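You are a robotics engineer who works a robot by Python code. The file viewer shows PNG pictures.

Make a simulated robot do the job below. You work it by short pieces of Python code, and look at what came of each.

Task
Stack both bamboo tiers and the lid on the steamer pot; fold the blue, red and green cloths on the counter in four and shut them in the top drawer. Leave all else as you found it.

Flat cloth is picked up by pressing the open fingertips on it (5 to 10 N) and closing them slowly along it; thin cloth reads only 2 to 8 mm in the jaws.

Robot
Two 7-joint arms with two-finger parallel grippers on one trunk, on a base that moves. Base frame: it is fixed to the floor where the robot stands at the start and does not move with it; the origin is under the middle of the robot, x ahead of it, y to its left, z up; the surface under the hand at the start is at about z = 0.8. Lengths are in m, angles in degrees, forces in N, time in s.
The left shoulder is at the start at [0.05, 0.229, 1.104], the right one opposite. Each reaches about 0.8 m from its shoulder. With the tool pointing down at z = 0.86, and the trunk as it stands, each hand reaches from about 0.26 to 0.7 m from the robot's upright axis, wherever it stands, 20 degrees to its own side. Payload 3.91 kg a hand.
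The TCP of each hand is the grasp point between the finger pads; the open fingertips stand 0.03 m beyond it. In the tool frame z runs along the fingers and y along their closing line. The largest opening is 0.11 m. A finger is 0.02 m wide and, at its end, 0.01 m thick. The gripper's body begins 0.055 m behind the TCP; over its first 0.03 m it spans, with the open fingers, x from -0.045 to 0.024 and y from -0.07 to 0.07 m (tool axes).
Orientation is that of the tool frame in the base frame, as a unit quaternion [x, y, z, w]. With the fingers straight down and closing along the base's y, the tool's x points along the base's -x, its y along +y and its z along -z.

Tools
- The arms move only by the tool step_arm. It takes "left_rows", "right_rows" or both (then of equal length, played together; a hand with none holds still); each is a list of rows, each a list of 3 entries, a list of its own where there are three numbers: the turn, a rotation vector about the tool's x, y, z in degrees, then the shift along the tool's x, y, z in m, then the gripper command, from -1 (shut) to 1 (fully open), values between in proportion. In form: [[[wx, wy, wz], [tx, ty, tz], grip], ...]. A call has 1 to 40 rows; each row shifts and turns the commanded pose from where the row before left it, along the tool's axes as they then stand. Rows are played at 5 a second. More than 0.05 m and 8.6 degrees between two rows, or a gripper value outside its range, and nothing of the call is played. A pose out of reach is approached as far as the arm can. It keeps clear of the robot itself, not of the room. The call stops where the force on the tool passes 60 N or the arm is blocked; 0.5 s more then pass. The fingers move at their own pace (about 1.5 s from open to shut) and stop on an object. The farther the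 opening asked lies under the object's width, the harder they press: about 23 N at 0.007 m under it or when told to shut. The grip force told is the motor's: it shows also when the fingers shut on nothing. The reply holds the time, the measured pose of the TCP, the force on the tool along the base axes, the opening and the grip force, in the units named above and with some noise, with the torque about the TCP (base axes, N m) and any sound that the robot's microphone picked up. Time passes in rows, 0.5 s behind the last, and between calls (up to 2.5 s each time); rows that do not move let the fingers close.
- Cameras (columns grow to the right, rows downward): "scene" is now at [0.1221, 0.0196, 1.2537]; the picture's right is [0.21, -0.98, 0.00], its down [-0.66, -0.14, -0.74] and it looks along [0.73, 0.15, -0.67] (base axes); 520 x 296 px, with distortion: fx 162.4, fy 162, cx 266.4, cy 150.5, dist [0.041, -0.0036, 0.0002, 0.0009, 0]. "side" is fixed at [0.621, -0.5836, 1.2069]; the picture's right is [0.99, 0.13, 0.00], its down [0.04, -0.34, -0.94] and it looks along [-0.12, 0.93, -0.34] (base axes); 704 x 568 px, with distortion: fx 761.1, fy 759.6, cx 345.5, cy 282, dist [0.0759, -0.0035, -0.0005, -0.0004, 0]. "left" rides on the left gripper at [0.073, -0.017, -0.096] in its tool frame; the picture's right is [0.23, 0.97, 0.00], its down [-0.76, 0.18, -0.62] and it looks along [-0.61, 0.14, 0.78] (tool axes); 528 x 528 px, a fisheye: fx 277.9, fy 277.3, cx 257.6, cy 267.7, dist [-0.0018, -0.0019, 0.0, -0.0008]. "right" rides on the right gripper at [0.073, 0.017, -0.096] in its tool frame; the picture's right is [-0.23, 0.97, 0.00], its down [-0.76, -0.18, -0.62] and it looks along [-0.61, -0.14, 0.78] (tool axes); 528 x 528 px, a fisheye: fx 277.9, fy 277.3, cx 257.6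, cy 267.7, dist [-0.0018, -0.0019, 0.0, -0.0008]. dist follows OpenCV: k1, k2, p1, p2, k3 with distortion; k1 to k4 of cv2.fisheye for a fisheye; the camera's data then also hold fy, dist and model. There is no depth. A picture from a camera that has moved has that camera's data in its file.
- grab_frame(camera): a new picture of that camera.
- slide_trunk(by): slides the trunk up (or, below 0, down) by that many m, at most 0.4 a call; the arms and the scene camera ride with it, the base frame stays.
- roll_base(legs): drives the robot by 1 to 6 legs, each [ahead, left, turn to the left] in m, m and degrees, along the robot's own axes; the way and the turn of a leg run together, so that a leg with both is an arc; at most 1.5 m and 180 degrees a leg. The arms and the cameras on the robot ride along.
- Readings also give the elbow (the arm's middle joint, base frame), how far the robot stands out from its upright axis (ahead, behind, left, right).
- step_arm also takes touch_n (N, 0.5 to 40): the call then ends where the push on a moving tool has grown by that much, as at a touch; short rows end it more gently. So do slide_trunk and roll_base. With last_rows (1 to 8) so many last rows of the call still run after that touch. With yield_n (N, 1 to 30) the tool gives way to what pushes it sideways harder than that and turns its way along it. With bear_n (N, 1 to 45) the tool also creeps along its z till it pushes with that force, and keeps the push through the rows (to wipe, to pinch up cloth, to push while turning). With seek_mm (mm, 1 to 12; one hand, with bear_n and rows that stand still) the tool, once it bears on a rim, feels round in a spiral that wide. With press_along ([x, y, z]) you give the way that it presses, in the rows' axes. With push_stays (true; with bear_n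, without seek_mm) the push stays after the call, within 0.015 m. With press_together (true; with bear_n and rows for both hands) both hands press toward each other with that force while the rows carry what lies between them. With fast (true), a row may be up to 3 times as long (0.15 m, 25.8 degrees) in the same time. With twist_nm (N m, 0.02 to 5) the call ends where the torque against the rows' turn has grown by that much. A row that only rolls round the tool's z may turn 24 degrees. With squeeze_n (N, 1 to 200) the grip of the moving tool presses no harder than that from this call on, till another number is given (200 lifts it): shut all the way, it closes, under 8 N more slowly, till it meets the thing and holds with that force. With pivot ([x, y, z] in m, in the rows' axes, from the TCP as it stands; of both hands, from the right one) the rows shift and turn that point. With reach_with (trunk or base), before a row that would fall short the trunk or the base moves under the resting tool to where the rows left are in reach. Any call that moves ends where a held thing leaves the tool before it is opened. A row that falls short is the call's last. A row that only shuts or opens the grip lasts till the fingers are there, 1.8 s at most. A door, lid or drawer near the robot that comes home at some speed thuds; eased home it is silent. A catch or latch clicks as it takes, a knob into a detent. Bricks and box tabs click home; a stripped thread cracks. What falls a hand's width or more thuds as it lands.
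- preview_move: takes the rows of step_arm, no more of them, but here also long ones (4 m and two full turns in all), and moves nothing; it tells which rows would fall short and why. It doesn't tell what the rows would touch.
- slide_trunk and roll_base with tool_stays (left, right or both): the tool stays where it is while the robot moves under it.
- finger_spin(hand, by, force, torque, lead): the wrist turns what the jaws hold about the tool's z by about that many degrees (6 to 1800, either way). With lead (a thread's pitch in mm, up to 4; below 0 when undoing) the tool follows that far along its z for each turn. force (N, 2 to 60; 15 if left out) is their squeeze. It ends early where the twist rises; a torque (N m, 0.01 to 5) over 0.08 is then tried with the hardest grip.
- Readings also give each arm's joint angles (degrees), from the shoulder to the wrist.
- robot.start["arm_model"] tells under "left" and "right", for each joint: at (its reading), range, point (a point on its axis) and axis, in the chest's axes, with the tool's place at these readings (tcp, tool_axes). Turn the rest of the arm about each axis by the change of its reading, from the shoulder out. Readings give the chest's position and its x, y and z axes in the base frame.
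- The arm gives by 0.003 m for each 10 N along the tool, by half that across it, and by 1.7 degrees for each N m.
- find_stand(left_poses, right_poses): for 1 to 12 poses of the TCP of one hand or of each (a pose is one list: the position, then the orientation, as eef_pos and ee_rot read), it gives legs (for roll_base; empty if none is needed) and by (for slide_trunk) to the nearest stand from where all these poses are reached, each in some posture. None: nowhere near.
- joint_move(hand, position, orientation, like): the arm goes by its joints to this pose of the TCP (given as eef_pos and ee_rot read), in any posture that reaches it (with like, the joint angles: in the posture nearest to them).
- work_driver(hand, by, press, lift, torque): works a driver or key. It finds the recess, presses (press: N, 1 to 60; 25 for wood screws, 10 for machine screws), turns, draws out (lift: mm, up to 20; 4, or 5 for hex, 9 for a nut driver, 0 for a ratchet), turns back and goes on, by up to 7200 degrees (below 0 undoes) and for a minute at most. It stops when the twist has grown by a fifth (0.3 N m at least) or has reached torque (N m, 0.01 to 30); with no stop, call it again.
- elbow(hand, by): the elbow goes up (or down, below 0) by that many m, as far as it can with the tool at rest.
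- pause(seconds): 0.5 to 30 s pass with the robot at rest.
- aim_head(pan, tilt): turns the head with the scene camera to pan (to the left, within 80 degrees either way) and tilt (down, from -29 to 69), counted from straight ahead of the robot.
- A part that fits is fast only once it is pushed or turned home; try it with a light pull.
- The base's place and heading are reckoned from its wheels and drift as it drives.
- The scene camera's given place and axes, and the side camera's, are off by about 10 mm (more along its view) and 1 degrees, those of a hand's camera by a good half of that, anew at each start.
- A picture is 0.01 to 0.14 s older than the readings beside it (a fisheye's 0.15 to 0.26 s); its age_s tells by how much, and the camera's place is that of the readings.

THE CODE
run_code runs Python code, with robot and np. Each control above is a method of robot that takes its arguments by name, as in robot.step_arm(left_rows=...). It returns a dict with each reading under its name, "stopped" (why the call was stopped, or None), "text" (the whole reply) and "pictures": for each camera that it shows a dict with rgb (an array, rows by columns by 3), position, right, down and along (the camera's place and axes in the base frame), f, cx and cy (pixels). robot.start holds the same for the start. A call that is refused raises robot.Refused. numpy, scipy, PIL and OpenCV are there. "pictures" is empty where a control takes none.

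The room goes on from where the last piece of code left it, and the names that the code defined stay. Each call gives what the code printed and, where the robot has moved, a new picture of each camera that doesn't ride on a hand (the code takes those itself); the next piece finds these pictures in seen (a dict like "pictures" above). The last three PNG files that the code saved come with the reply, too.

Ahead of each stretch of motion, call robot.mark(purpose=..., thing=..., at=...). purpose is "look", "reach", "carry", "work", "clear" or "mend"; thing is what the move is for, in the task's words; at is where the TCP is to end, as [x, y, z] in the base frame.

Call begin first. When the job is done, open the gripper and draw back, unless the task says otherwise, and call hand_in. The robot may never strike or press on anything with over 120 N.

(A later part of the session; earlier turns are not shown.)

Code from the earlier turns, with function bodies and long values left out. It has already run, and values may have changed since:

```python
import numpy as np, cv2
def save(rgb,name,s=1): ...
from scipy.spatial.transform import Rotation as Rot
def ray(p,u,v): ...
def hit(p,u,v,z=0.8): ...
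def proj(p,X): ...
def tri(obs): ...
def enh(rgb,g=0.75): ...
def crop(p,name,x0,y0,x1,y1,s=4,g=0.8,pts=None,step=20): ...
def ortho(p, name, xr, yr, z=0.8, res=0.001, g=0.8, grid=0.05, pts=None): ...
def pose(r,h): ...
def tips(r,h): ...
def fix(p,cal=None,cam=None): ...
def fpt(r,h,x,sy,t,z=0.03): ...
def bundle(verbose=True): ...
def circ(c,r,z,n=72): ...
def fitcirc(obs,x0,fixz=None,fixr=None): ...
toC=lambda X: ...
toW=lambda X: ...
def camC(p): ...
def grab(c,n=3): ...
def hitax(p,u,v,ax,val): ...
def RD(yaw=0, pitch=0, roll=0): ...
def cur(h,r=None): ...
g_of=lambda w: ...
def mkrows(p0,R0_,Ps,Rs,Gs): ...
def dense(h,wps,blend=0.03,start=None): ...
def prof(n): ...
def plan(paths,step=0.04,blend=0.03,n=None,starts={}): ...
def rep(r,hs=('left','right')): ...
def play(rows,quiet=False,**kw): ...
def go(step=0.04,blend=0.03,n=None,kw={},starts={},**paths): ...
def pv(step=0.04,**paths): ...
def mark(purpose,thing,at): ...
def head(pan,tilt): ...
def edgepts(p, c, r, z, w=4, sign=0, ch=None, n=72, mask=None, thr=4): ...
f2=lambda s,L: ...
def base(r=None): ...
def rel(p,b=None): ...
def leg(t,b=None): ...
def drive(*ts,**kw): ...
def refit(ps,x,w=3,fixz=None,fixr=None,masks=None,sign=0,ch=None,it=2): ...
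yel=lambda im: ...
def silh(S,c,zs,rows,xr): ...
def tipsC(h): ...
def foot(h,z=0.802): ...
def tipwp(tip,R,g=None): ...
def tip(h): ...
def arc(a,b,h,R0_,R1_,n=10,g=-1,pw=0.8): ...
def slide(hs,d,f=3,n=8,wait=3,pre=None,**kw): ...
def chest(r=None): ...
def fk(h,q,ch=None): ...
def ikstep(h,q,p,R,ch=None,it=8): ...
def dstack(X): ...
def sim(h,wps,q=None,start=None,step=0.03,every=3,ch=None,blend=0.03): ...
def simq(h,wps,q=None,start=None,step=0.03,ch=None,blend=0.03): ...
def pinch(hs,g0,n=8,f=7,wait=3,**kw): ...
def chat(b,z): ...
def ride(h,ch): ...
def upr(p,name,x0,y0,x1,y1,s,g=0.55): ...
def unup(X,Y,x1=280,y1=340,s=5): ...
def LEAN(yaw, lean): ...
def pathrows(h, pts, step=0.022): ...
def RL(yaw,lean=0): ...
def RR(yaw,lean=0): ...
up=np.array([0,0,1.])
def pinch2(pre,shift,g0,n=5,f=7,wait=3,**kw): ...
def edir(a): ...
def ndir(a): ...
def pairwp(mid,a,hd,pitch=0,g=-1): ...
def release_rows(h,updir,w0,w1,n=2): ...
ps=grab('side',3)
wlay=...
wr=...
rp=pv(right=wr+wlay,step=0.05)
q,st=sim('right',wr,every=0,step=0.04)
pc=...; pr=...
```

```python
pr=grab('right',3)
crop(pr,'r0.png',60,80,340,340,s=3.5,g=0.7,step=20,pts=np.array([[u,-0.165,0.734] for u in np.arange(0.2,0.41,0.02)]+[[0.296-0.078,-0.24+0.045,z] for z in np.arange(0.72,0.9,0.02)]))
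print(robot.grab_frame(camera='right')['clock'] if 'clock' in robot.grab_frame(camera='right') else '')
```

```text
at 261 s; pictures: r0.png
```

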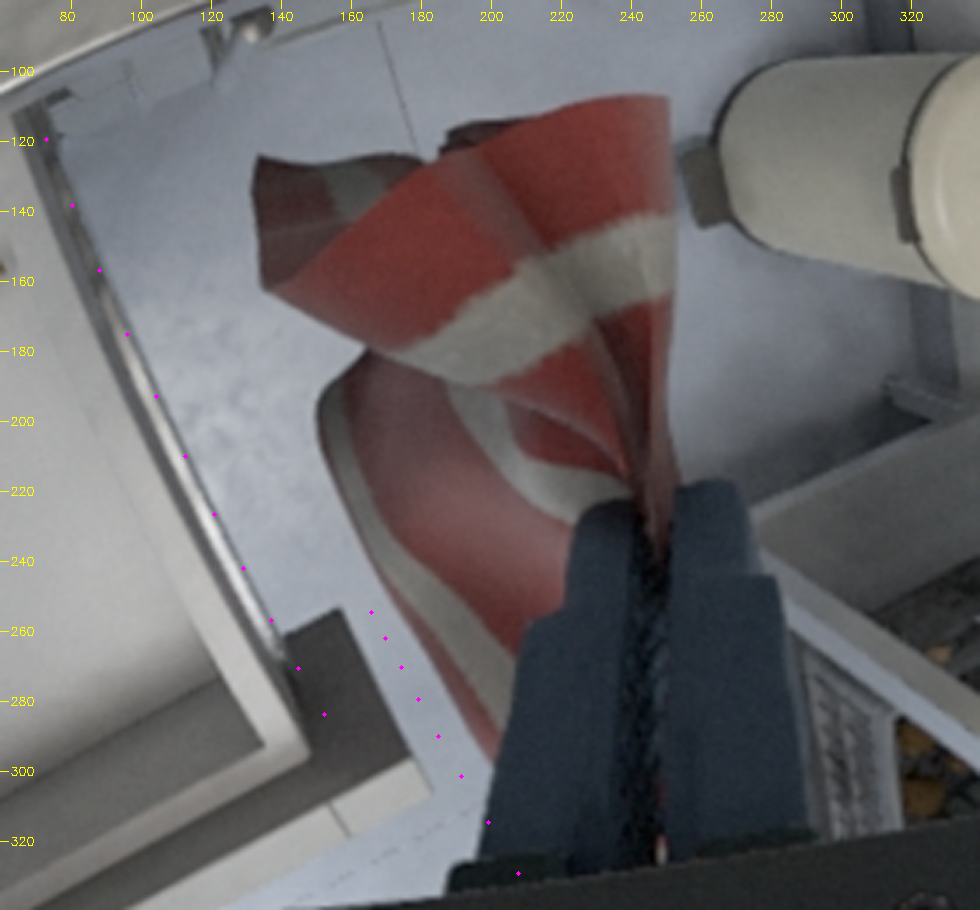

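```python
for nm,px,py,z in [('hem bottom',152,196,0.725),('hem bottom2',165,179,0.725),('far bottom +v',134,124,0.73),('far bot mid',180,125,0.73),('far bottom -v',188,118,0.73),('far top +v',135,163,0.885),('far top -v',250,108,0.885),('hem mid',168,240,0.8),('hem up',200,295,0.87)]:
    print(nm,np.round(hit(pr,px,py,z),3))
print(tip('right'),pr['position'])
```

```text
hem bottom [ 0.292 -0.208  0.725]
hem bottom2 [ 0.303 -0.228  0.725]
far bottom +v [ 0.37  -0.217  0.73 ]
far bot mid [ 0.351 -0.26   0.73 ]
far bottom -v [ 0.356 -0.27   0.73 ]
far top +v [ 0.356 -0.198  0.885]
far top -v [ 0.362 -0.259  0.885]
hem mid [ 0.272 -0.201  0.8  ]
hem up [ 0.26  -0.201  0.87 ]
[ 0.29622092 -0.240127    0.89150475] [ 0.37580046 -0.19155029  1.01422779]
at 261 s; pictures: none, as the robot has not moved
```

```python
mark('carry','red cloth',[0.29,-0.06,0.82])
wr=[tipwp([0.292,-0.19,0.875],RD(-180,0,-18),-1),tipwp([0.29,-0.13,0.84],RD(-180,0,-22),-1),tipwp([0.289,-0.075,0.795],RD(-180,0,-30),-1)]
pv(right=wr,step=0.02)
r=go(right=wr,step=0.02,blend=0.02)
pr=grab('right',3); pc=grab('scene',4)
crop(pr,'r0.png',60,40,460,340,s=2.6,g=0.7,step=20)
crop(pc,'c0.png',400,200,520,296,s=8,g=0.7,step=20)
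```

```text
13 rows: every row is in reach
right p [ 0.2895 -0.0603  0.8214] yaw 179.7 z [ 0.001 -0.5   -0.866] F [ 0.2  0.4 -0.1] T [-0.03 -0.    0.02] gap 0.0044 gf 23.1 elb [0.09 0.08 1.21] q [60.8, 103.1, -108.9, 97.5, -131.6, 46.8, 24.3]
t 264.0 stopped None base [0.089 0.611] 0.4 chest z 1.1884
  >> right joints allow a turn about the tool's z of: [200.0, -200.0] | stops so far: 1
at 264 s; pictures: scene, side, r0.png, c0.png
```

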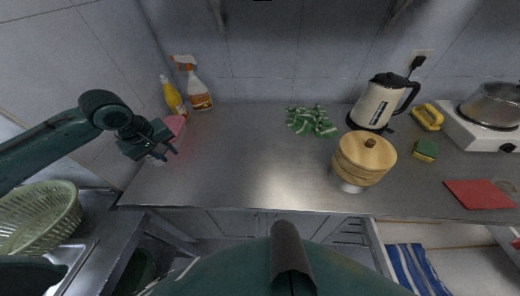

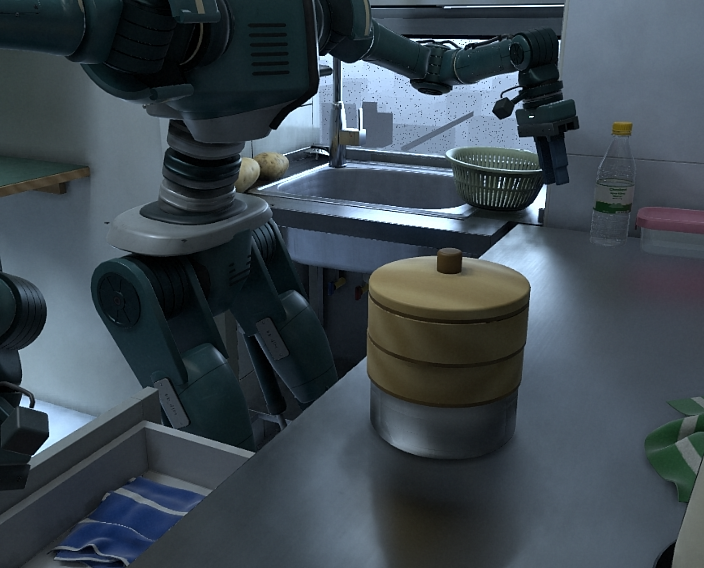

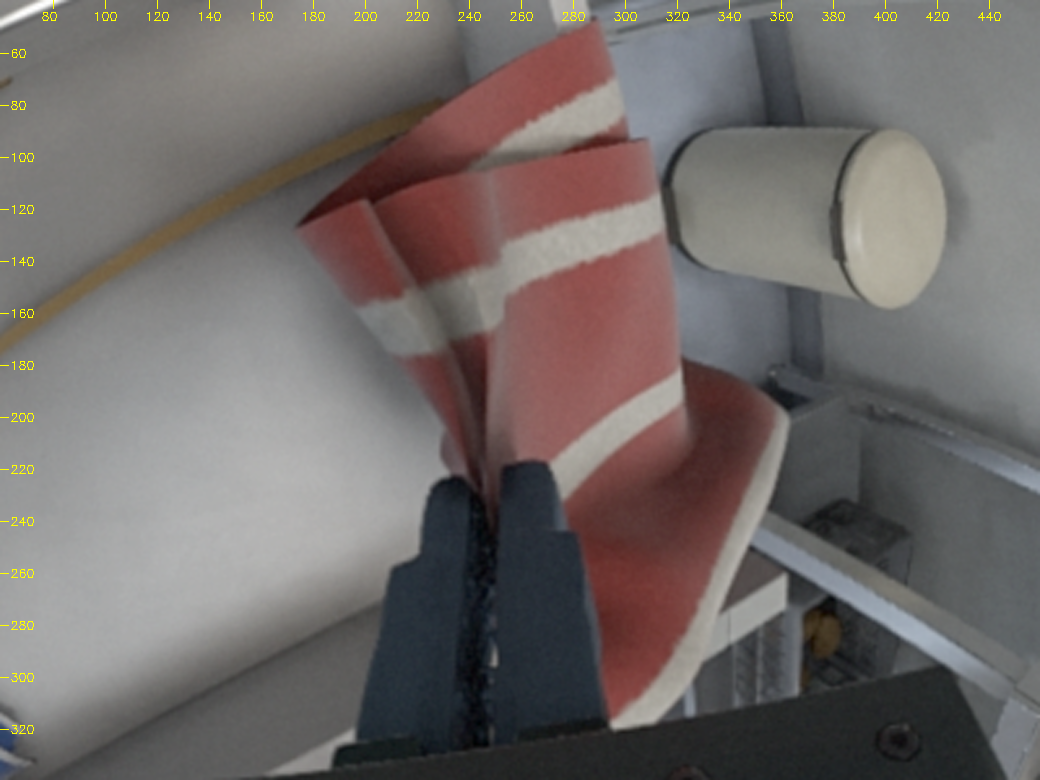

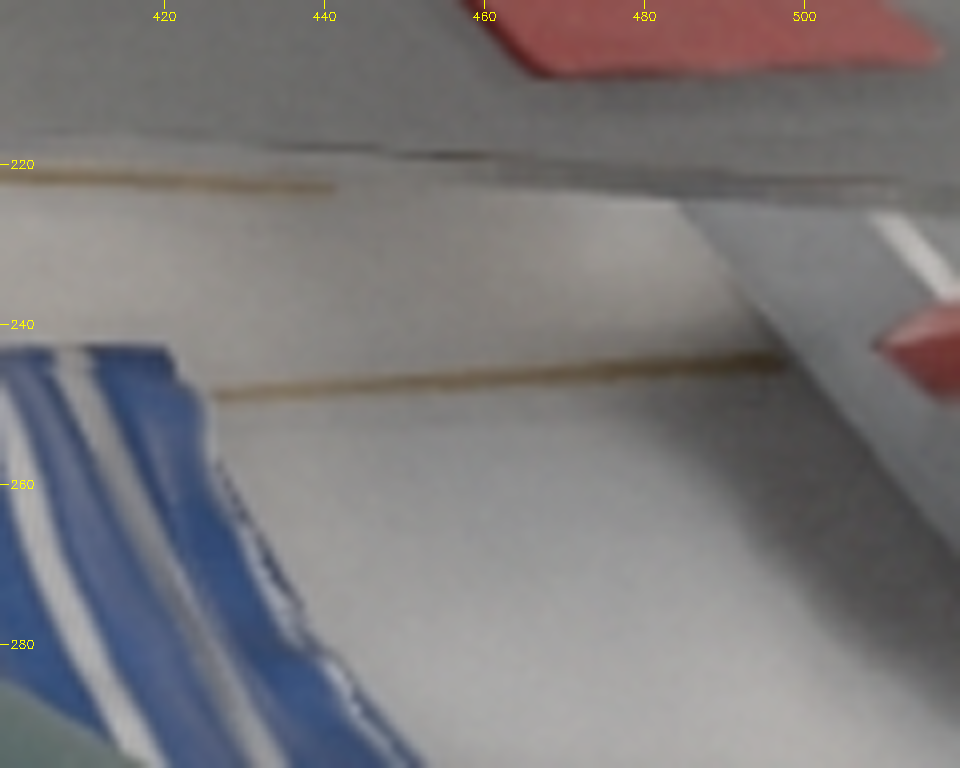

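```python
for nm,px,py,z in [('bottom far @wall',288,47,0.738),('bottom far mid',230,76,0.76),('spine far',175,127,0.80),('top far @wall',308,93,0.745),('top far2',248,105,0.78),('stripe2 @wall',321,187,0.745),('hem end',361,200,0.72),('hem end',361,200,0.74),('hem mid',335,270,0.77),('hem',300,318,0.8)]:
    print(nm,np.round(hit(pr,px,py,z),3))
ortho(pr,'o0.png',(0.17,0.44),(-0.26,0.04),z=0.742,res=0.0004,grid=0.02);
```

```text
bottom far @wall [ 0.391 -0.166  0.738]
bottom far mid [ 0.376 -0.103  0.76 ]
spine far [ 0.359 -0.053  0.8  ]
top far @wall [ 0.352 -0.17   0.745]
top far2 [ 0.357 -0.099  0.78 ]
stripe2 @wall [ 0.271 -0.168  0.745]
hem end [ 0.219 -0.246  0.72 ]
hem end [ 0.235 -0.224  0.74 ]
hem mid [ 0.2   -0.154  0.77 ]
hem [ 0.21  -0.092  0.8  ]
at 264 s; pictures: o0.png
```

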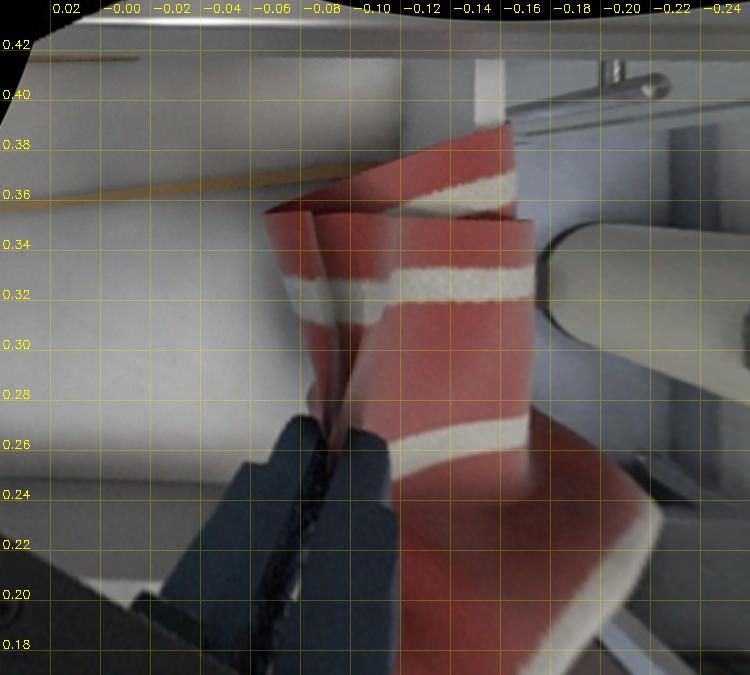

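```python
for nm,px,py in [('+v near',213,182),('-v near',247,188),('-v far',248,161),('cross',232,176)]:
    print(nm,np.round(hit(pc,px,py,0.822)-[0.536,0.7435,0],3))
print('hem top',np.round(hit(pc,224,151,1.005)-[0.536,0.7435,0],3))
for roll,v in ((0,-0.19),(0,-0.2),(-5,-0.215),(-8,-0.225)):
    print(roll,v); pv(right=[tipwp([0.29,-0.11,0.93],RD(-180),-1),tipwp([0.29,v,0.93],RD(-180,0,roll),-1),tipwp([0.29,v,0.89],RD(-180,0,roll),-1)])
```

```text
+v near [-0.041  0.083  0.822]
-v near [-0.061 -0.04   0.822]
-v far [ 0.055 -0.031  0.822]
cross [-0.015  0.02   0.822]
hem top [-0.049  0.005  1.005]
0 -0.19
10 rows: every row is in reach
0 -0.2
10 rows: every row is in reach
-5 -0.215
10 rows: every row is in reach
-8 -0.225
10 rows: every row is in reach
at 265 s; pictures: scene, side
```

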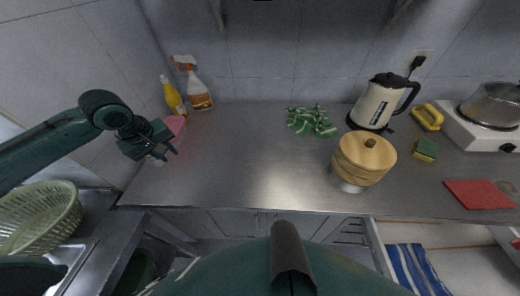

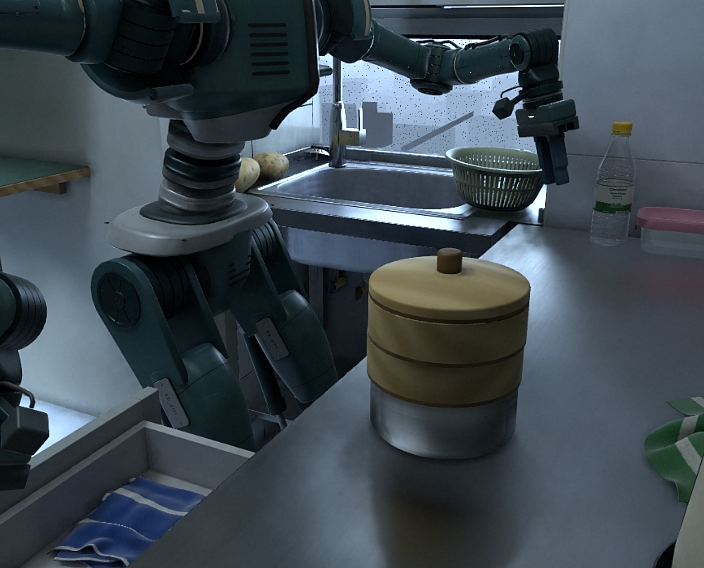

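```python
mark('carry','red cloth',[0.289,0.073,0.717])
wr=[tipwp([0.289,-0.035,0.752],RD(-180,0,-36),-1),tipwp([0.289,0.01,0.715],RD(-180,0,-40),-1),tipwp([0.289,0.054,0.696],RD(-180,0,-40),-1)]
pv(right=wr,step=0.018)
r=go(right=wr,step=0.018,blend=0.02)
pr=grab('right',3); pc=grab('scene',4); ps=grab('side',3)
crop(pr,'r0.png',60,0,500,340,s=2.4,g=0.7,step=20)
crop(pc,'c0.png',380,200,520,296,s=8,g=0.7,step=20)
ortho(pr,'o0.png',(0.17,0.44),(-0.20,0.14),z=0.684,res=0.0004,grid=0.02);
```

```text
12 rows: every row is in reach
right p [0.2888 0.0734 0.7193] yaw -179.8 z [-0.    -0.642 -0.767] F [-0.1  0.8  1. ] T [-0.05 -0.04  0.03] gap 0.0044 gf 23.0 elb [0.2  0.09 1.13] q [50.1, 78.2, -118.9, 104.8, -158.0, 67.3, 71.2]
t 267.5 stopped None base [0.089 0.611] 0.4 chest z 1.1884
  >> right joints allow a turn about the tool's z of: [100.0, -250.0] | stops so far: 1
at 268 s; pictures: scene, side, r0.png, c0.png, o0.png
```

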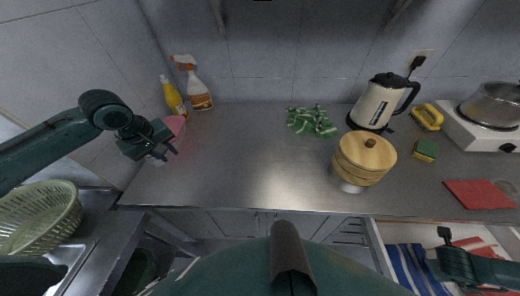

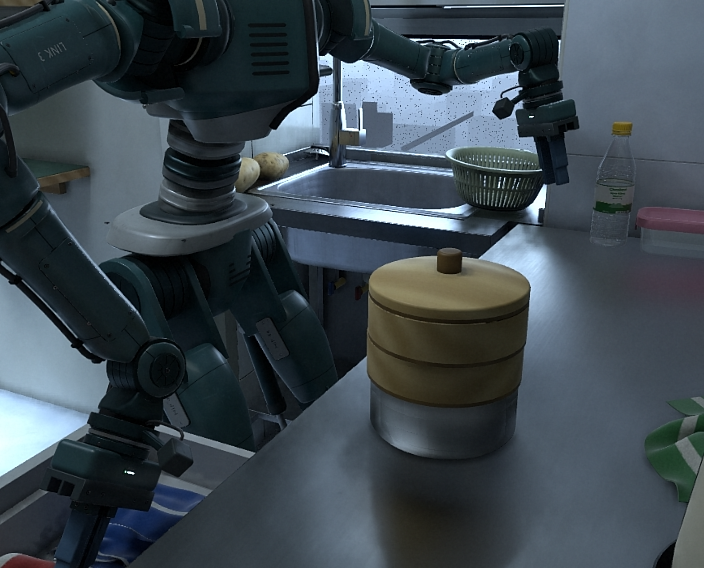

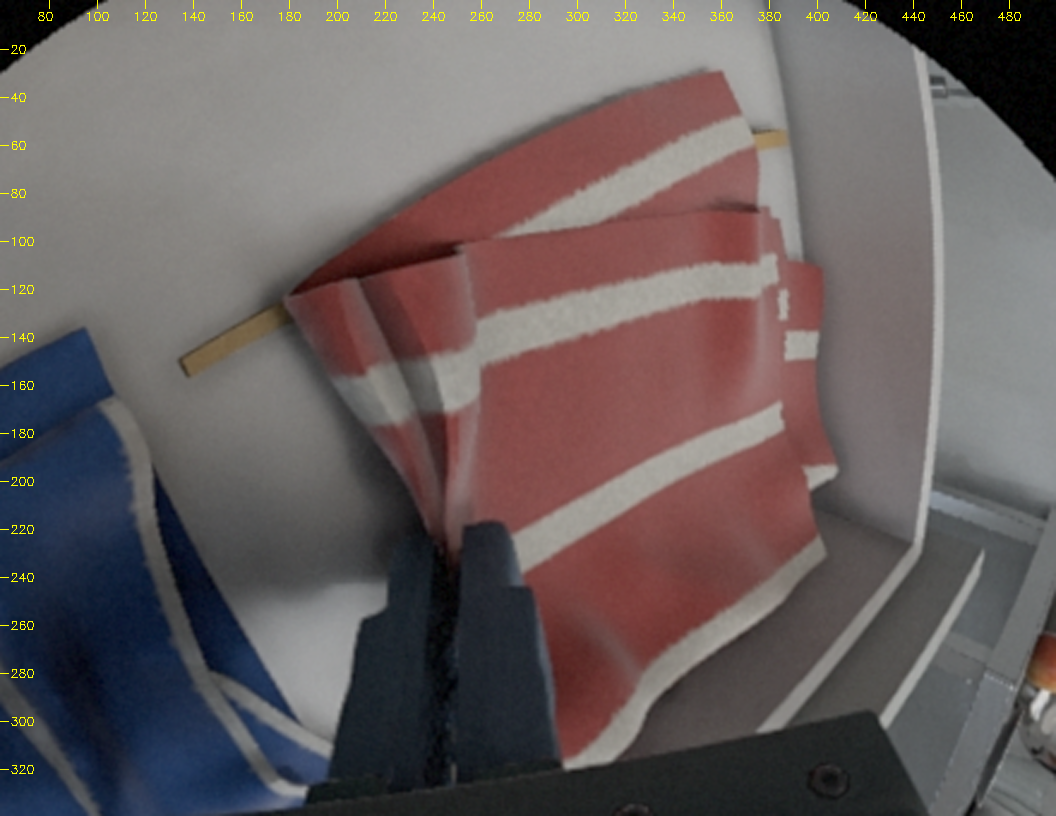

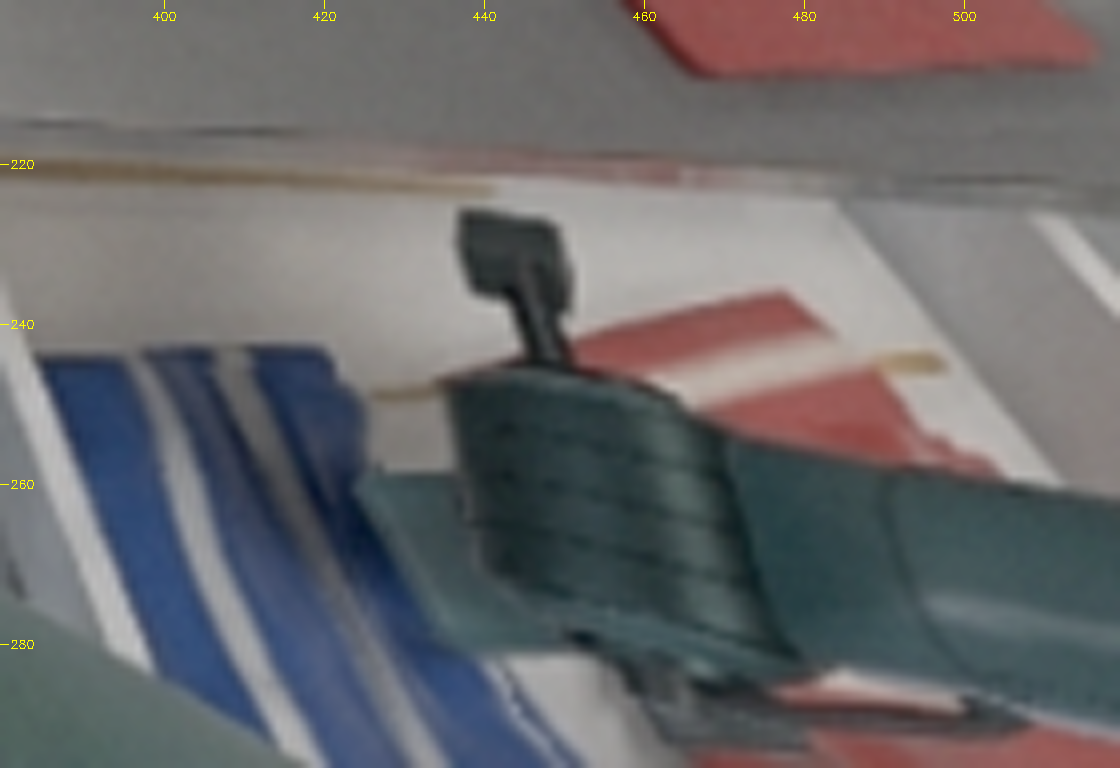

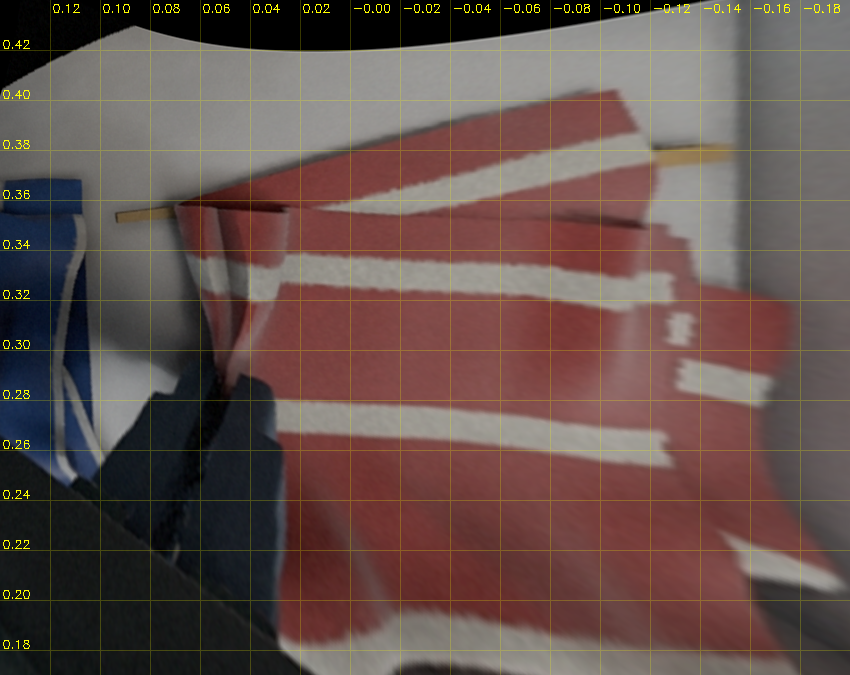

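```python
wr=[tipwp([0.29,0.02,0.745],RD(-180,0,-33),-1),tipwp([0.29,-0.07,0.86],RD(-180,0,-8),-1),tipwp([0.288,-0.115,0.925],RD(-180,0,2),-1),tipwp([0.286,-0.185,0.93],RD(-180,0,2),-1)]
rp=pv(right=wr,step=0.022)
mark('mend','red cloth',wr[-1][0])
r=go(right=wr,step=0.022,blend=0.03)
pr=grab('right',1)
crop(pr,'r0.png',100,60,400,340,s=3.5,g=0.7,step=20)
```

```text
19 rows: every row is in reach
right p [ 0.2856 -0.1857  0.9591] yaw 179.9 z [ 0.003  0.041 -0.999] F [ 0.1  0.5 -0.5] T [-0.12  0.04  0.01] gap 0.0041 gf 23.5 elb [0.16 0.08 1.18] q [71.5, 90.5, -87.0, 30.5, -75.2, 84.3, -60.9]
t 271.6 stopped None base [0.089 0.611] 0.4 chest z 1.1889
  >> right joints allow a turn about the tool's z of: [230.0, -110.0] | stops so far: 1
at 272 s; pictures: scene, side, r0.png
```

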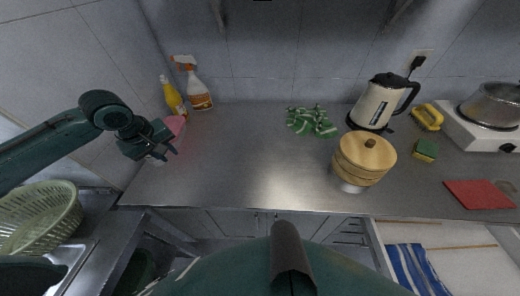

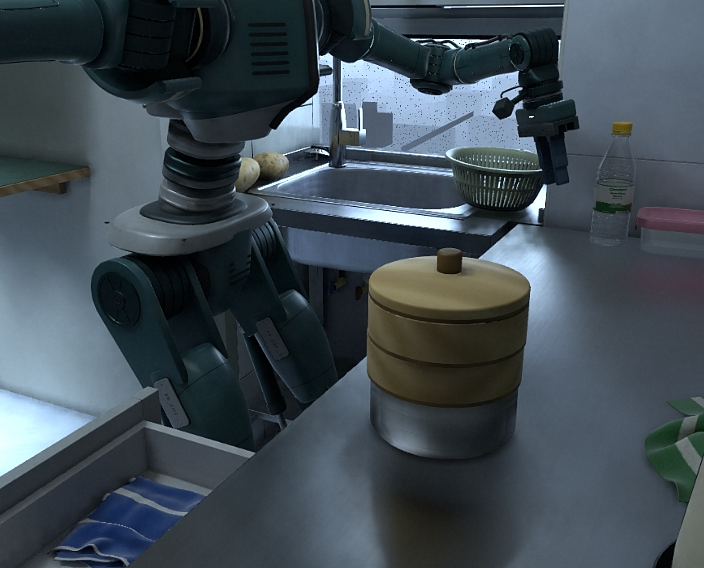

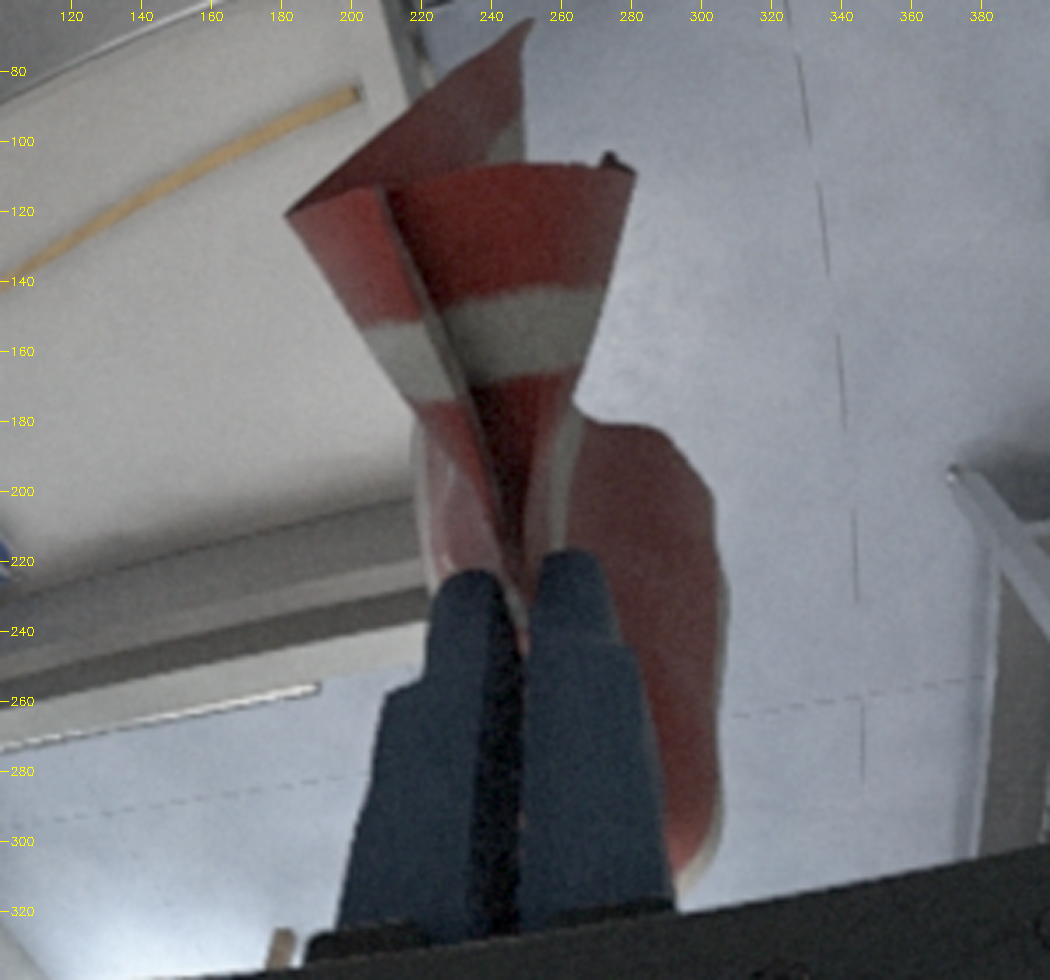

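```python
pr=grab('right',3)
crop(pr,'r0.png',100,60,400,340,s=3.5,g=0.7,step=20)
ortho(pr,'o0.png',(0.17,0.44),(-0.30,-0.04),z=0.758,res=0.0004,grid=0.02,pts=[tip('right')]);
```

```text
at 274 s; pictures: r0.png, o0.png
```

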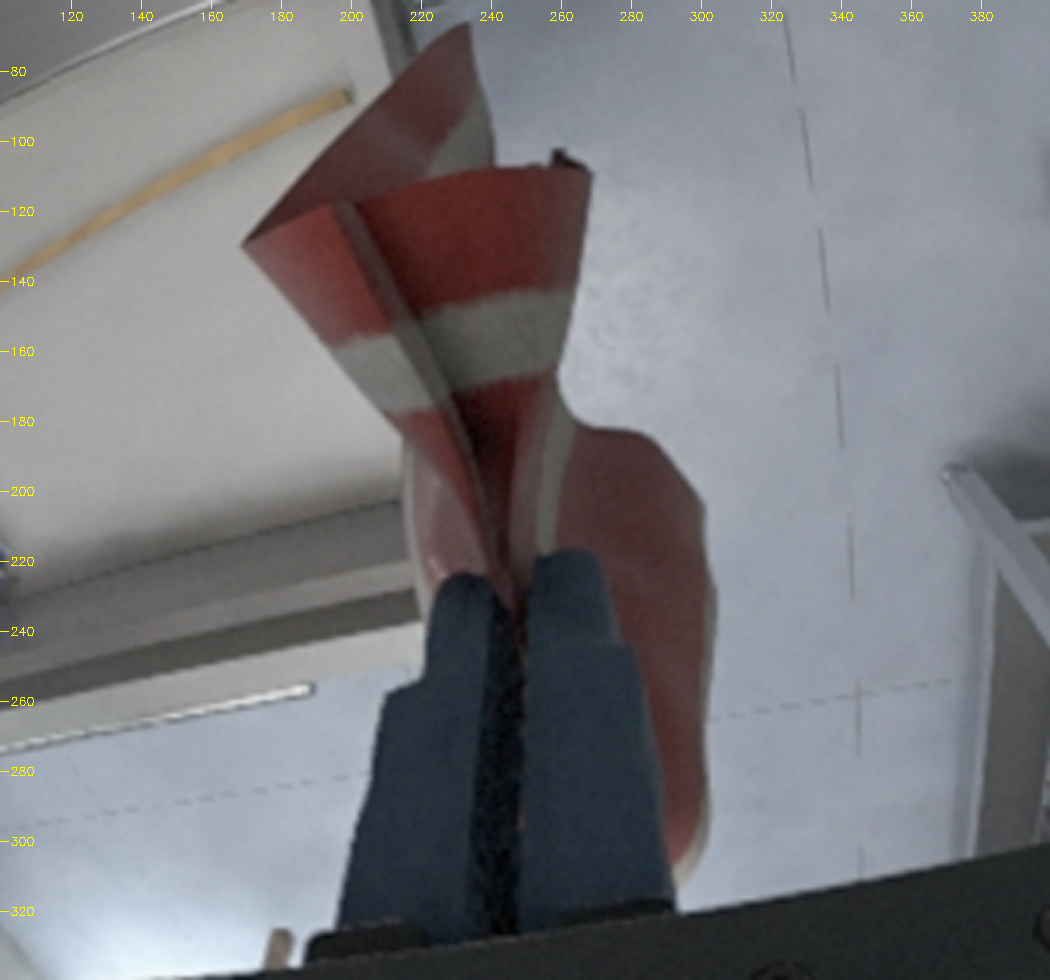

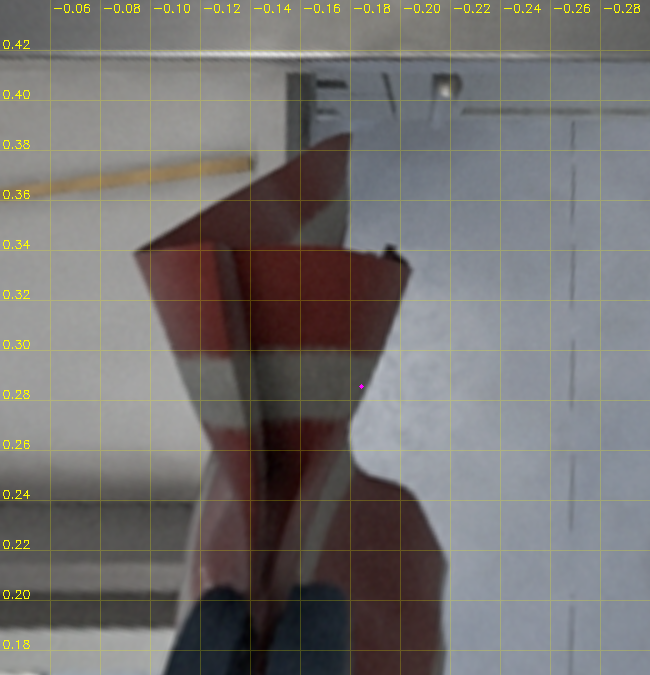

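```python
wr=[tipwp([0.286,-0.105,0.935],RD(-180,0,27),-1)]
rp=pv(right=wr,step=0.03)
mark('mend','red cloth',wr[-1][0])
r=go(right=wr,step=0.03)
pr=grab('right',1)
crop(pr,'r0.png',100,40,420,340,s=3.3,g=0.7,step=20)
```

```text
7 rows: every row is in reach
right p [ 0.2855 -0.1193  0.9615] yaw -180.0 z [-0.002  0.448 -0.894] F [ 1.6 -0.3 -0.1] T [-0.08  0.24  0.09] gap 0.0041 gf 22.9 elb [0.21 0.09 1.16] q [67.4, 79.3, -86.1, 8.5, -64.2, 108.6, -71.1]
t 276.2 stopped None base [0.089 0.611] 0.4 chest z 1.1889
  >> right joints allow a turn about the tool's z of: [240.0, -100.0] | stops so far: 1
at 276 s; pictures: scene, side, r0.png
```

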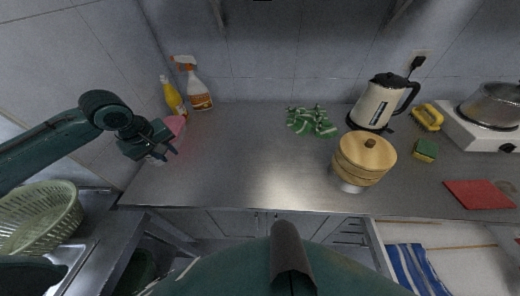

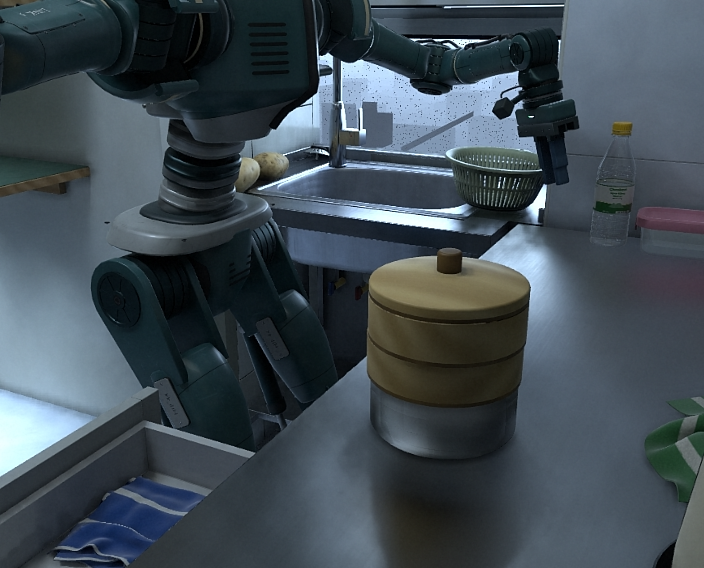

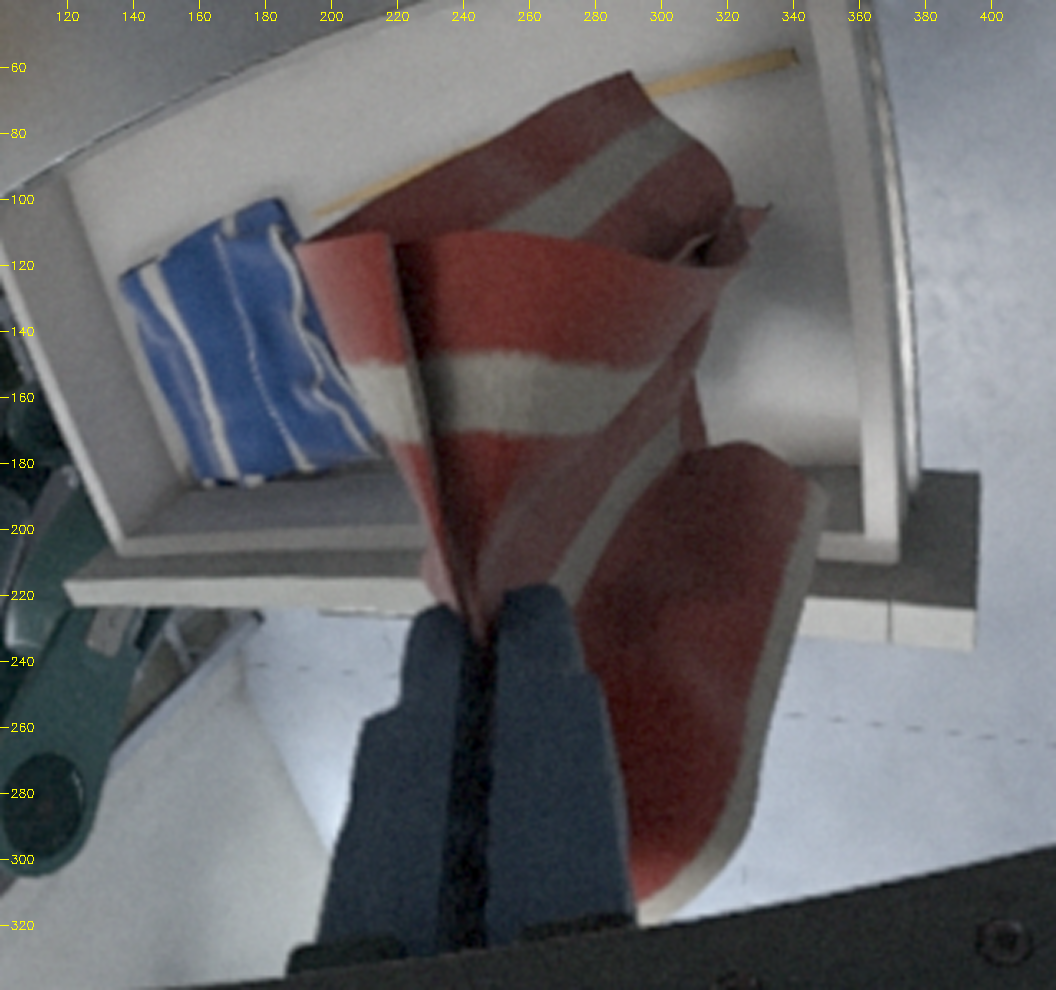

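```python
pr=grab('right',3)
crop(pr,'r0.png',100,40,420,340,s=3.3,g=0.7,step=20)
ortho(pr,'o0.png',(0.17,0.44),(-0.22,0.04),z=0.762,res=0.0004,grid=0.02,pts=[tip('right')]);
```

```text
at 277 s; pictures: r0.png, o0.png
```

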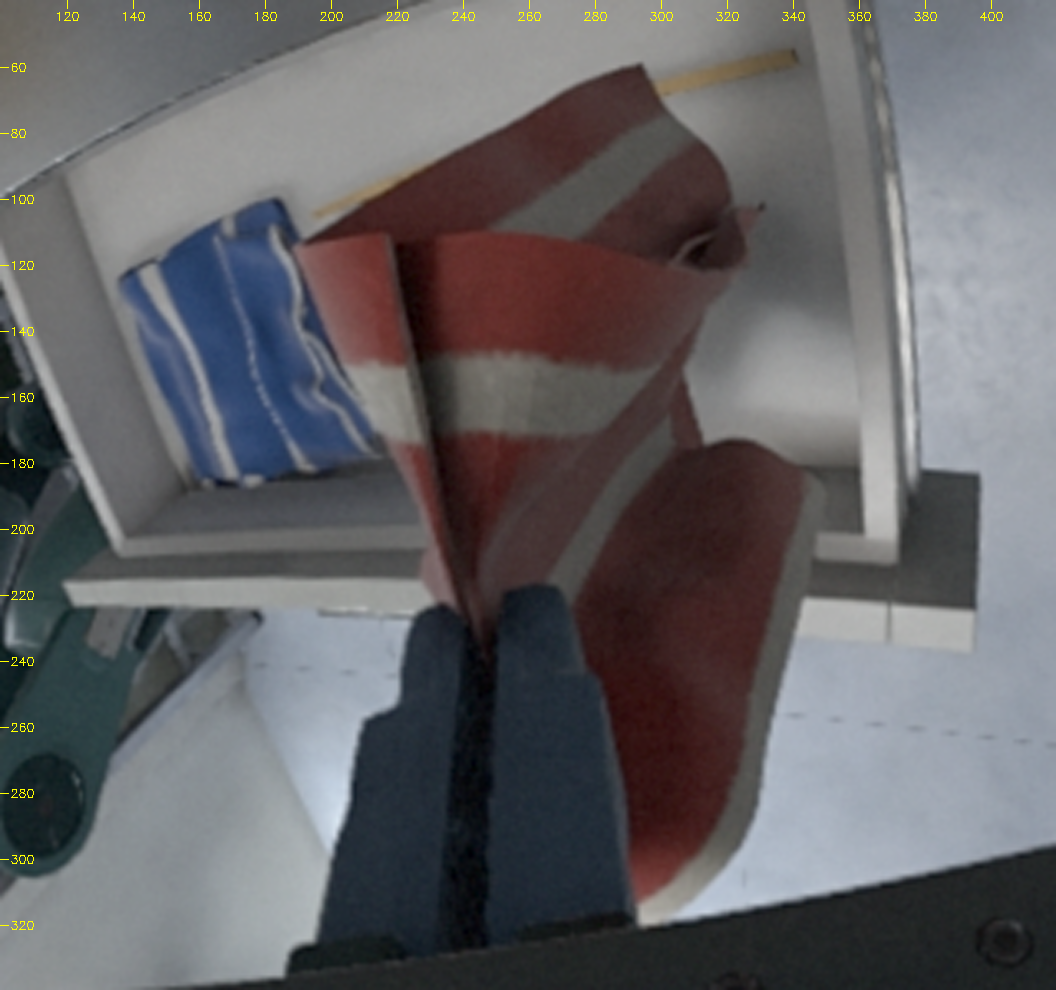

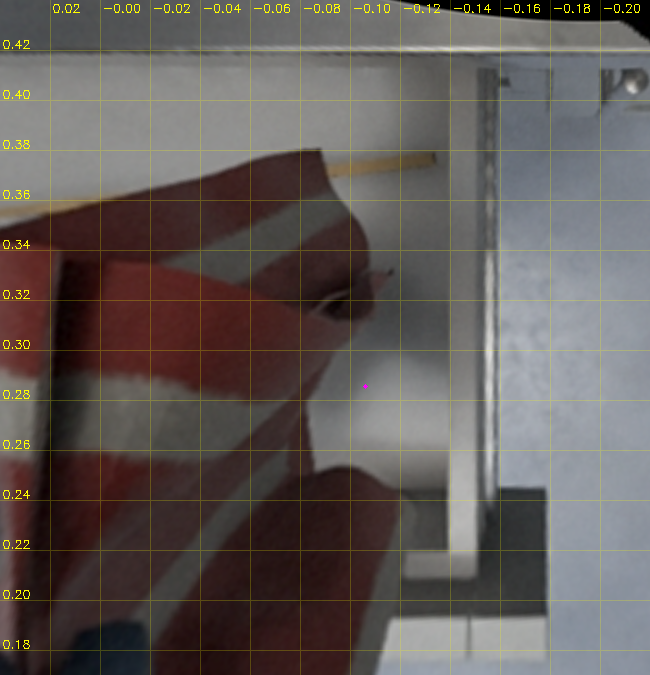

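```python
def RRl(a,lean=0,pitch=0):
    # right hand, camera on +n side; lean>0: fingers point toward +d
    return Rot.from_euler('z',a,degrees=True).as_matrix()@RD(-180,pitch,lean)
al=35; d_=edir(al); n_=ndir(al)
S=np.array([0.505,0.765,0])
wr=[tipwp([0.33,0.06,0.985],RRl(10,5),-1),tipwp([0.384,0.33,1.0],RRl(42),-1),tipwp([0.41,0.56,1.0],RRl(40),-1),tipwp(S+up*0.992,RRl(al),-1)]
wlay=[tipwp(S-0.045*d_+up*0.966,RRl(al,3),-1),tipwp(S-0.10*d_+up*0.925,RRl(al,12),-1),tipwp(S-0.16*d_+up*0.865,RRl(al,20),-1),tipwp(S-0.205*d_+up*0.822,RRl(al,24),-1)]
pv(right=wr+wlay,step=0.05); q,st=sim('right',wr,every=4,step=0.04); sim('right',wlay,q=q,start=st,every=2);
```

```text
27 rows: every row is in reach
4 [ 0.313 -0.012  0.994] elb [0.06 0.09 1.23] q [ 66 111 -78  85 -69  86 -33] err 0.000 arm-stack 0.379 hand-stack 0.302
8 [0.346 0.136 1.019] elb [0.05 0.09 1.24] q [ 65 112 -68 121 -79  84 -10] err 0.000 arm-stack 0.271 hand-stack 0.195
12 [0.376 0.287 1.028] elb [0.16 0.08 1.19] q [ 66  90 -59 137 -84  95  11] err 0.000 arm-stack 0.221 hand-stack 0.111
16 [0.396 0.44  1.03 ] elb [0.34 0.16 1.13] q [ 72  51 -63 136 -89 107  42] err 0.000 arm-stack 0.183 hand-stack 0.118
20 [0.424 0.59  1.029] elb [0.43 0.3  1.13] q [ 77  19 -71 117 -95 108  56] err 0.000 arm-stack 0.100 hand-stack 0.181
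24 [0.489 0.73  1.023] elb [0.44 0.44 1.15] q [  81   -6  -76   81 -101  104   49] err 0.000 arm-stack 0.130 hand-stack 0.269
26 [0.505 0.765 1.022] elb [0.43 0.48 1.16] q [  83  -14  -76   68 -103  102   45] err 0.000 arm-stack 0.153 hand-stack 0.298
right min arm-stack 0.100 hand-stack 0.098 max err 0.000
2 [0.519 0.745 1.008] elb [0.44 0.46 1.15] q [  81  -10  -76   70 -103  100   43] err 0.000 arm-stack 0.135 hand-stack 0.271
4 [0.546 0.706 0.979] elb [0.44 0.42 1.12] q [  77   -2  -75   72 -102   96   36] err 0.000 arm-stack 0.102 hand-stack 0.218
6 [0.571 0.67  0.945] elb [0.44 0.38 1.1 ] q [  72    4  -73   70 -100   91   27] err 0.000 arm-stack 0.076 hand-stack 0.171
8 [0.595 0.637 0.907] elb [0.43 0.36 1.08] q [ 68   8 -72  64 -98  88  17] err 0.000 arm-stack 0.058 hand-stack 0.131
10 [0.618 0.604 0.868] elb [0.42 0.36 1.07] q [ 66   9 -71  53 -96  85   5] err 0.000 arm-stack 0.046 hand-stack 0.106
12 [0.63  0.587 0.849] elb [0.42 0.36 1.06] q [ 65   8 -70  46 -95  84  -2] err 0.000 arm-stack 0.033 hand-stack 0.097
right min arm-stack 0.033 hand-stack 0.097 max err 0.000
at 277 s; pictures: scene, side
```

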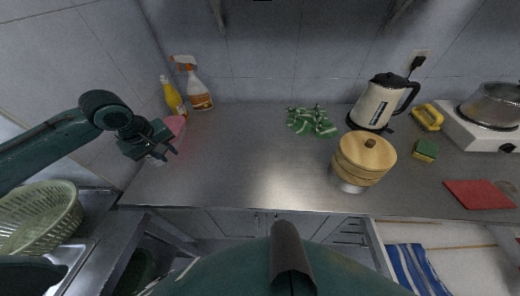

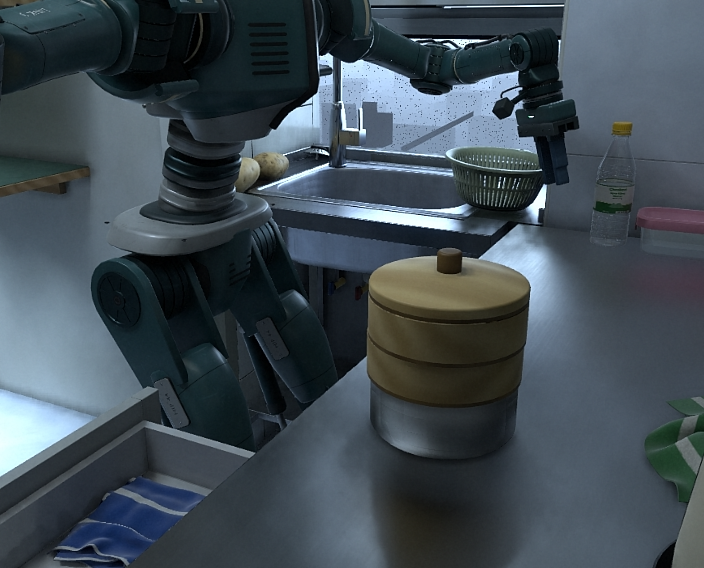

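```python
mark('mend','red cloth',wr[-1][0])
r=go(right=wr,step=0.045,blend=0.05)
pr=grab('right',1); ps=grab('side',2); pc=grab('scene',2)
crop(pr,'r0.png',100,40,420,340,s=3,g=0.7,step=20)
crop(ps,'s0.png',430,100,680,340,s=4,g=0.7,step=20)
crop(pc,'c0.png',150,70,310,220,s=6,g=0.7,step=20)
```

```text
right p [0.5049 0.7648 1.0234] yaw -144.9 z [ 0.001 -0.002 -1.   ] F [0.2 0.2 0. ] T [-0.03  0.04 -0.01] gap 0.0041 gf 23.0 elb [0.44 0.47 1.19] q [89.5, -12.6, -83.8, 68.3, -93.0, 95.8, 45.7]
t 282.4 stopped None base [0.089 0.611] 0.4 chest z 1.1854
  >> right joints allow a turn about the tool's z of: [130.0, -210.0] | stops so far: 1
at 283 s; pictures: scene, side, r0.png, s0.png, c0.png
```

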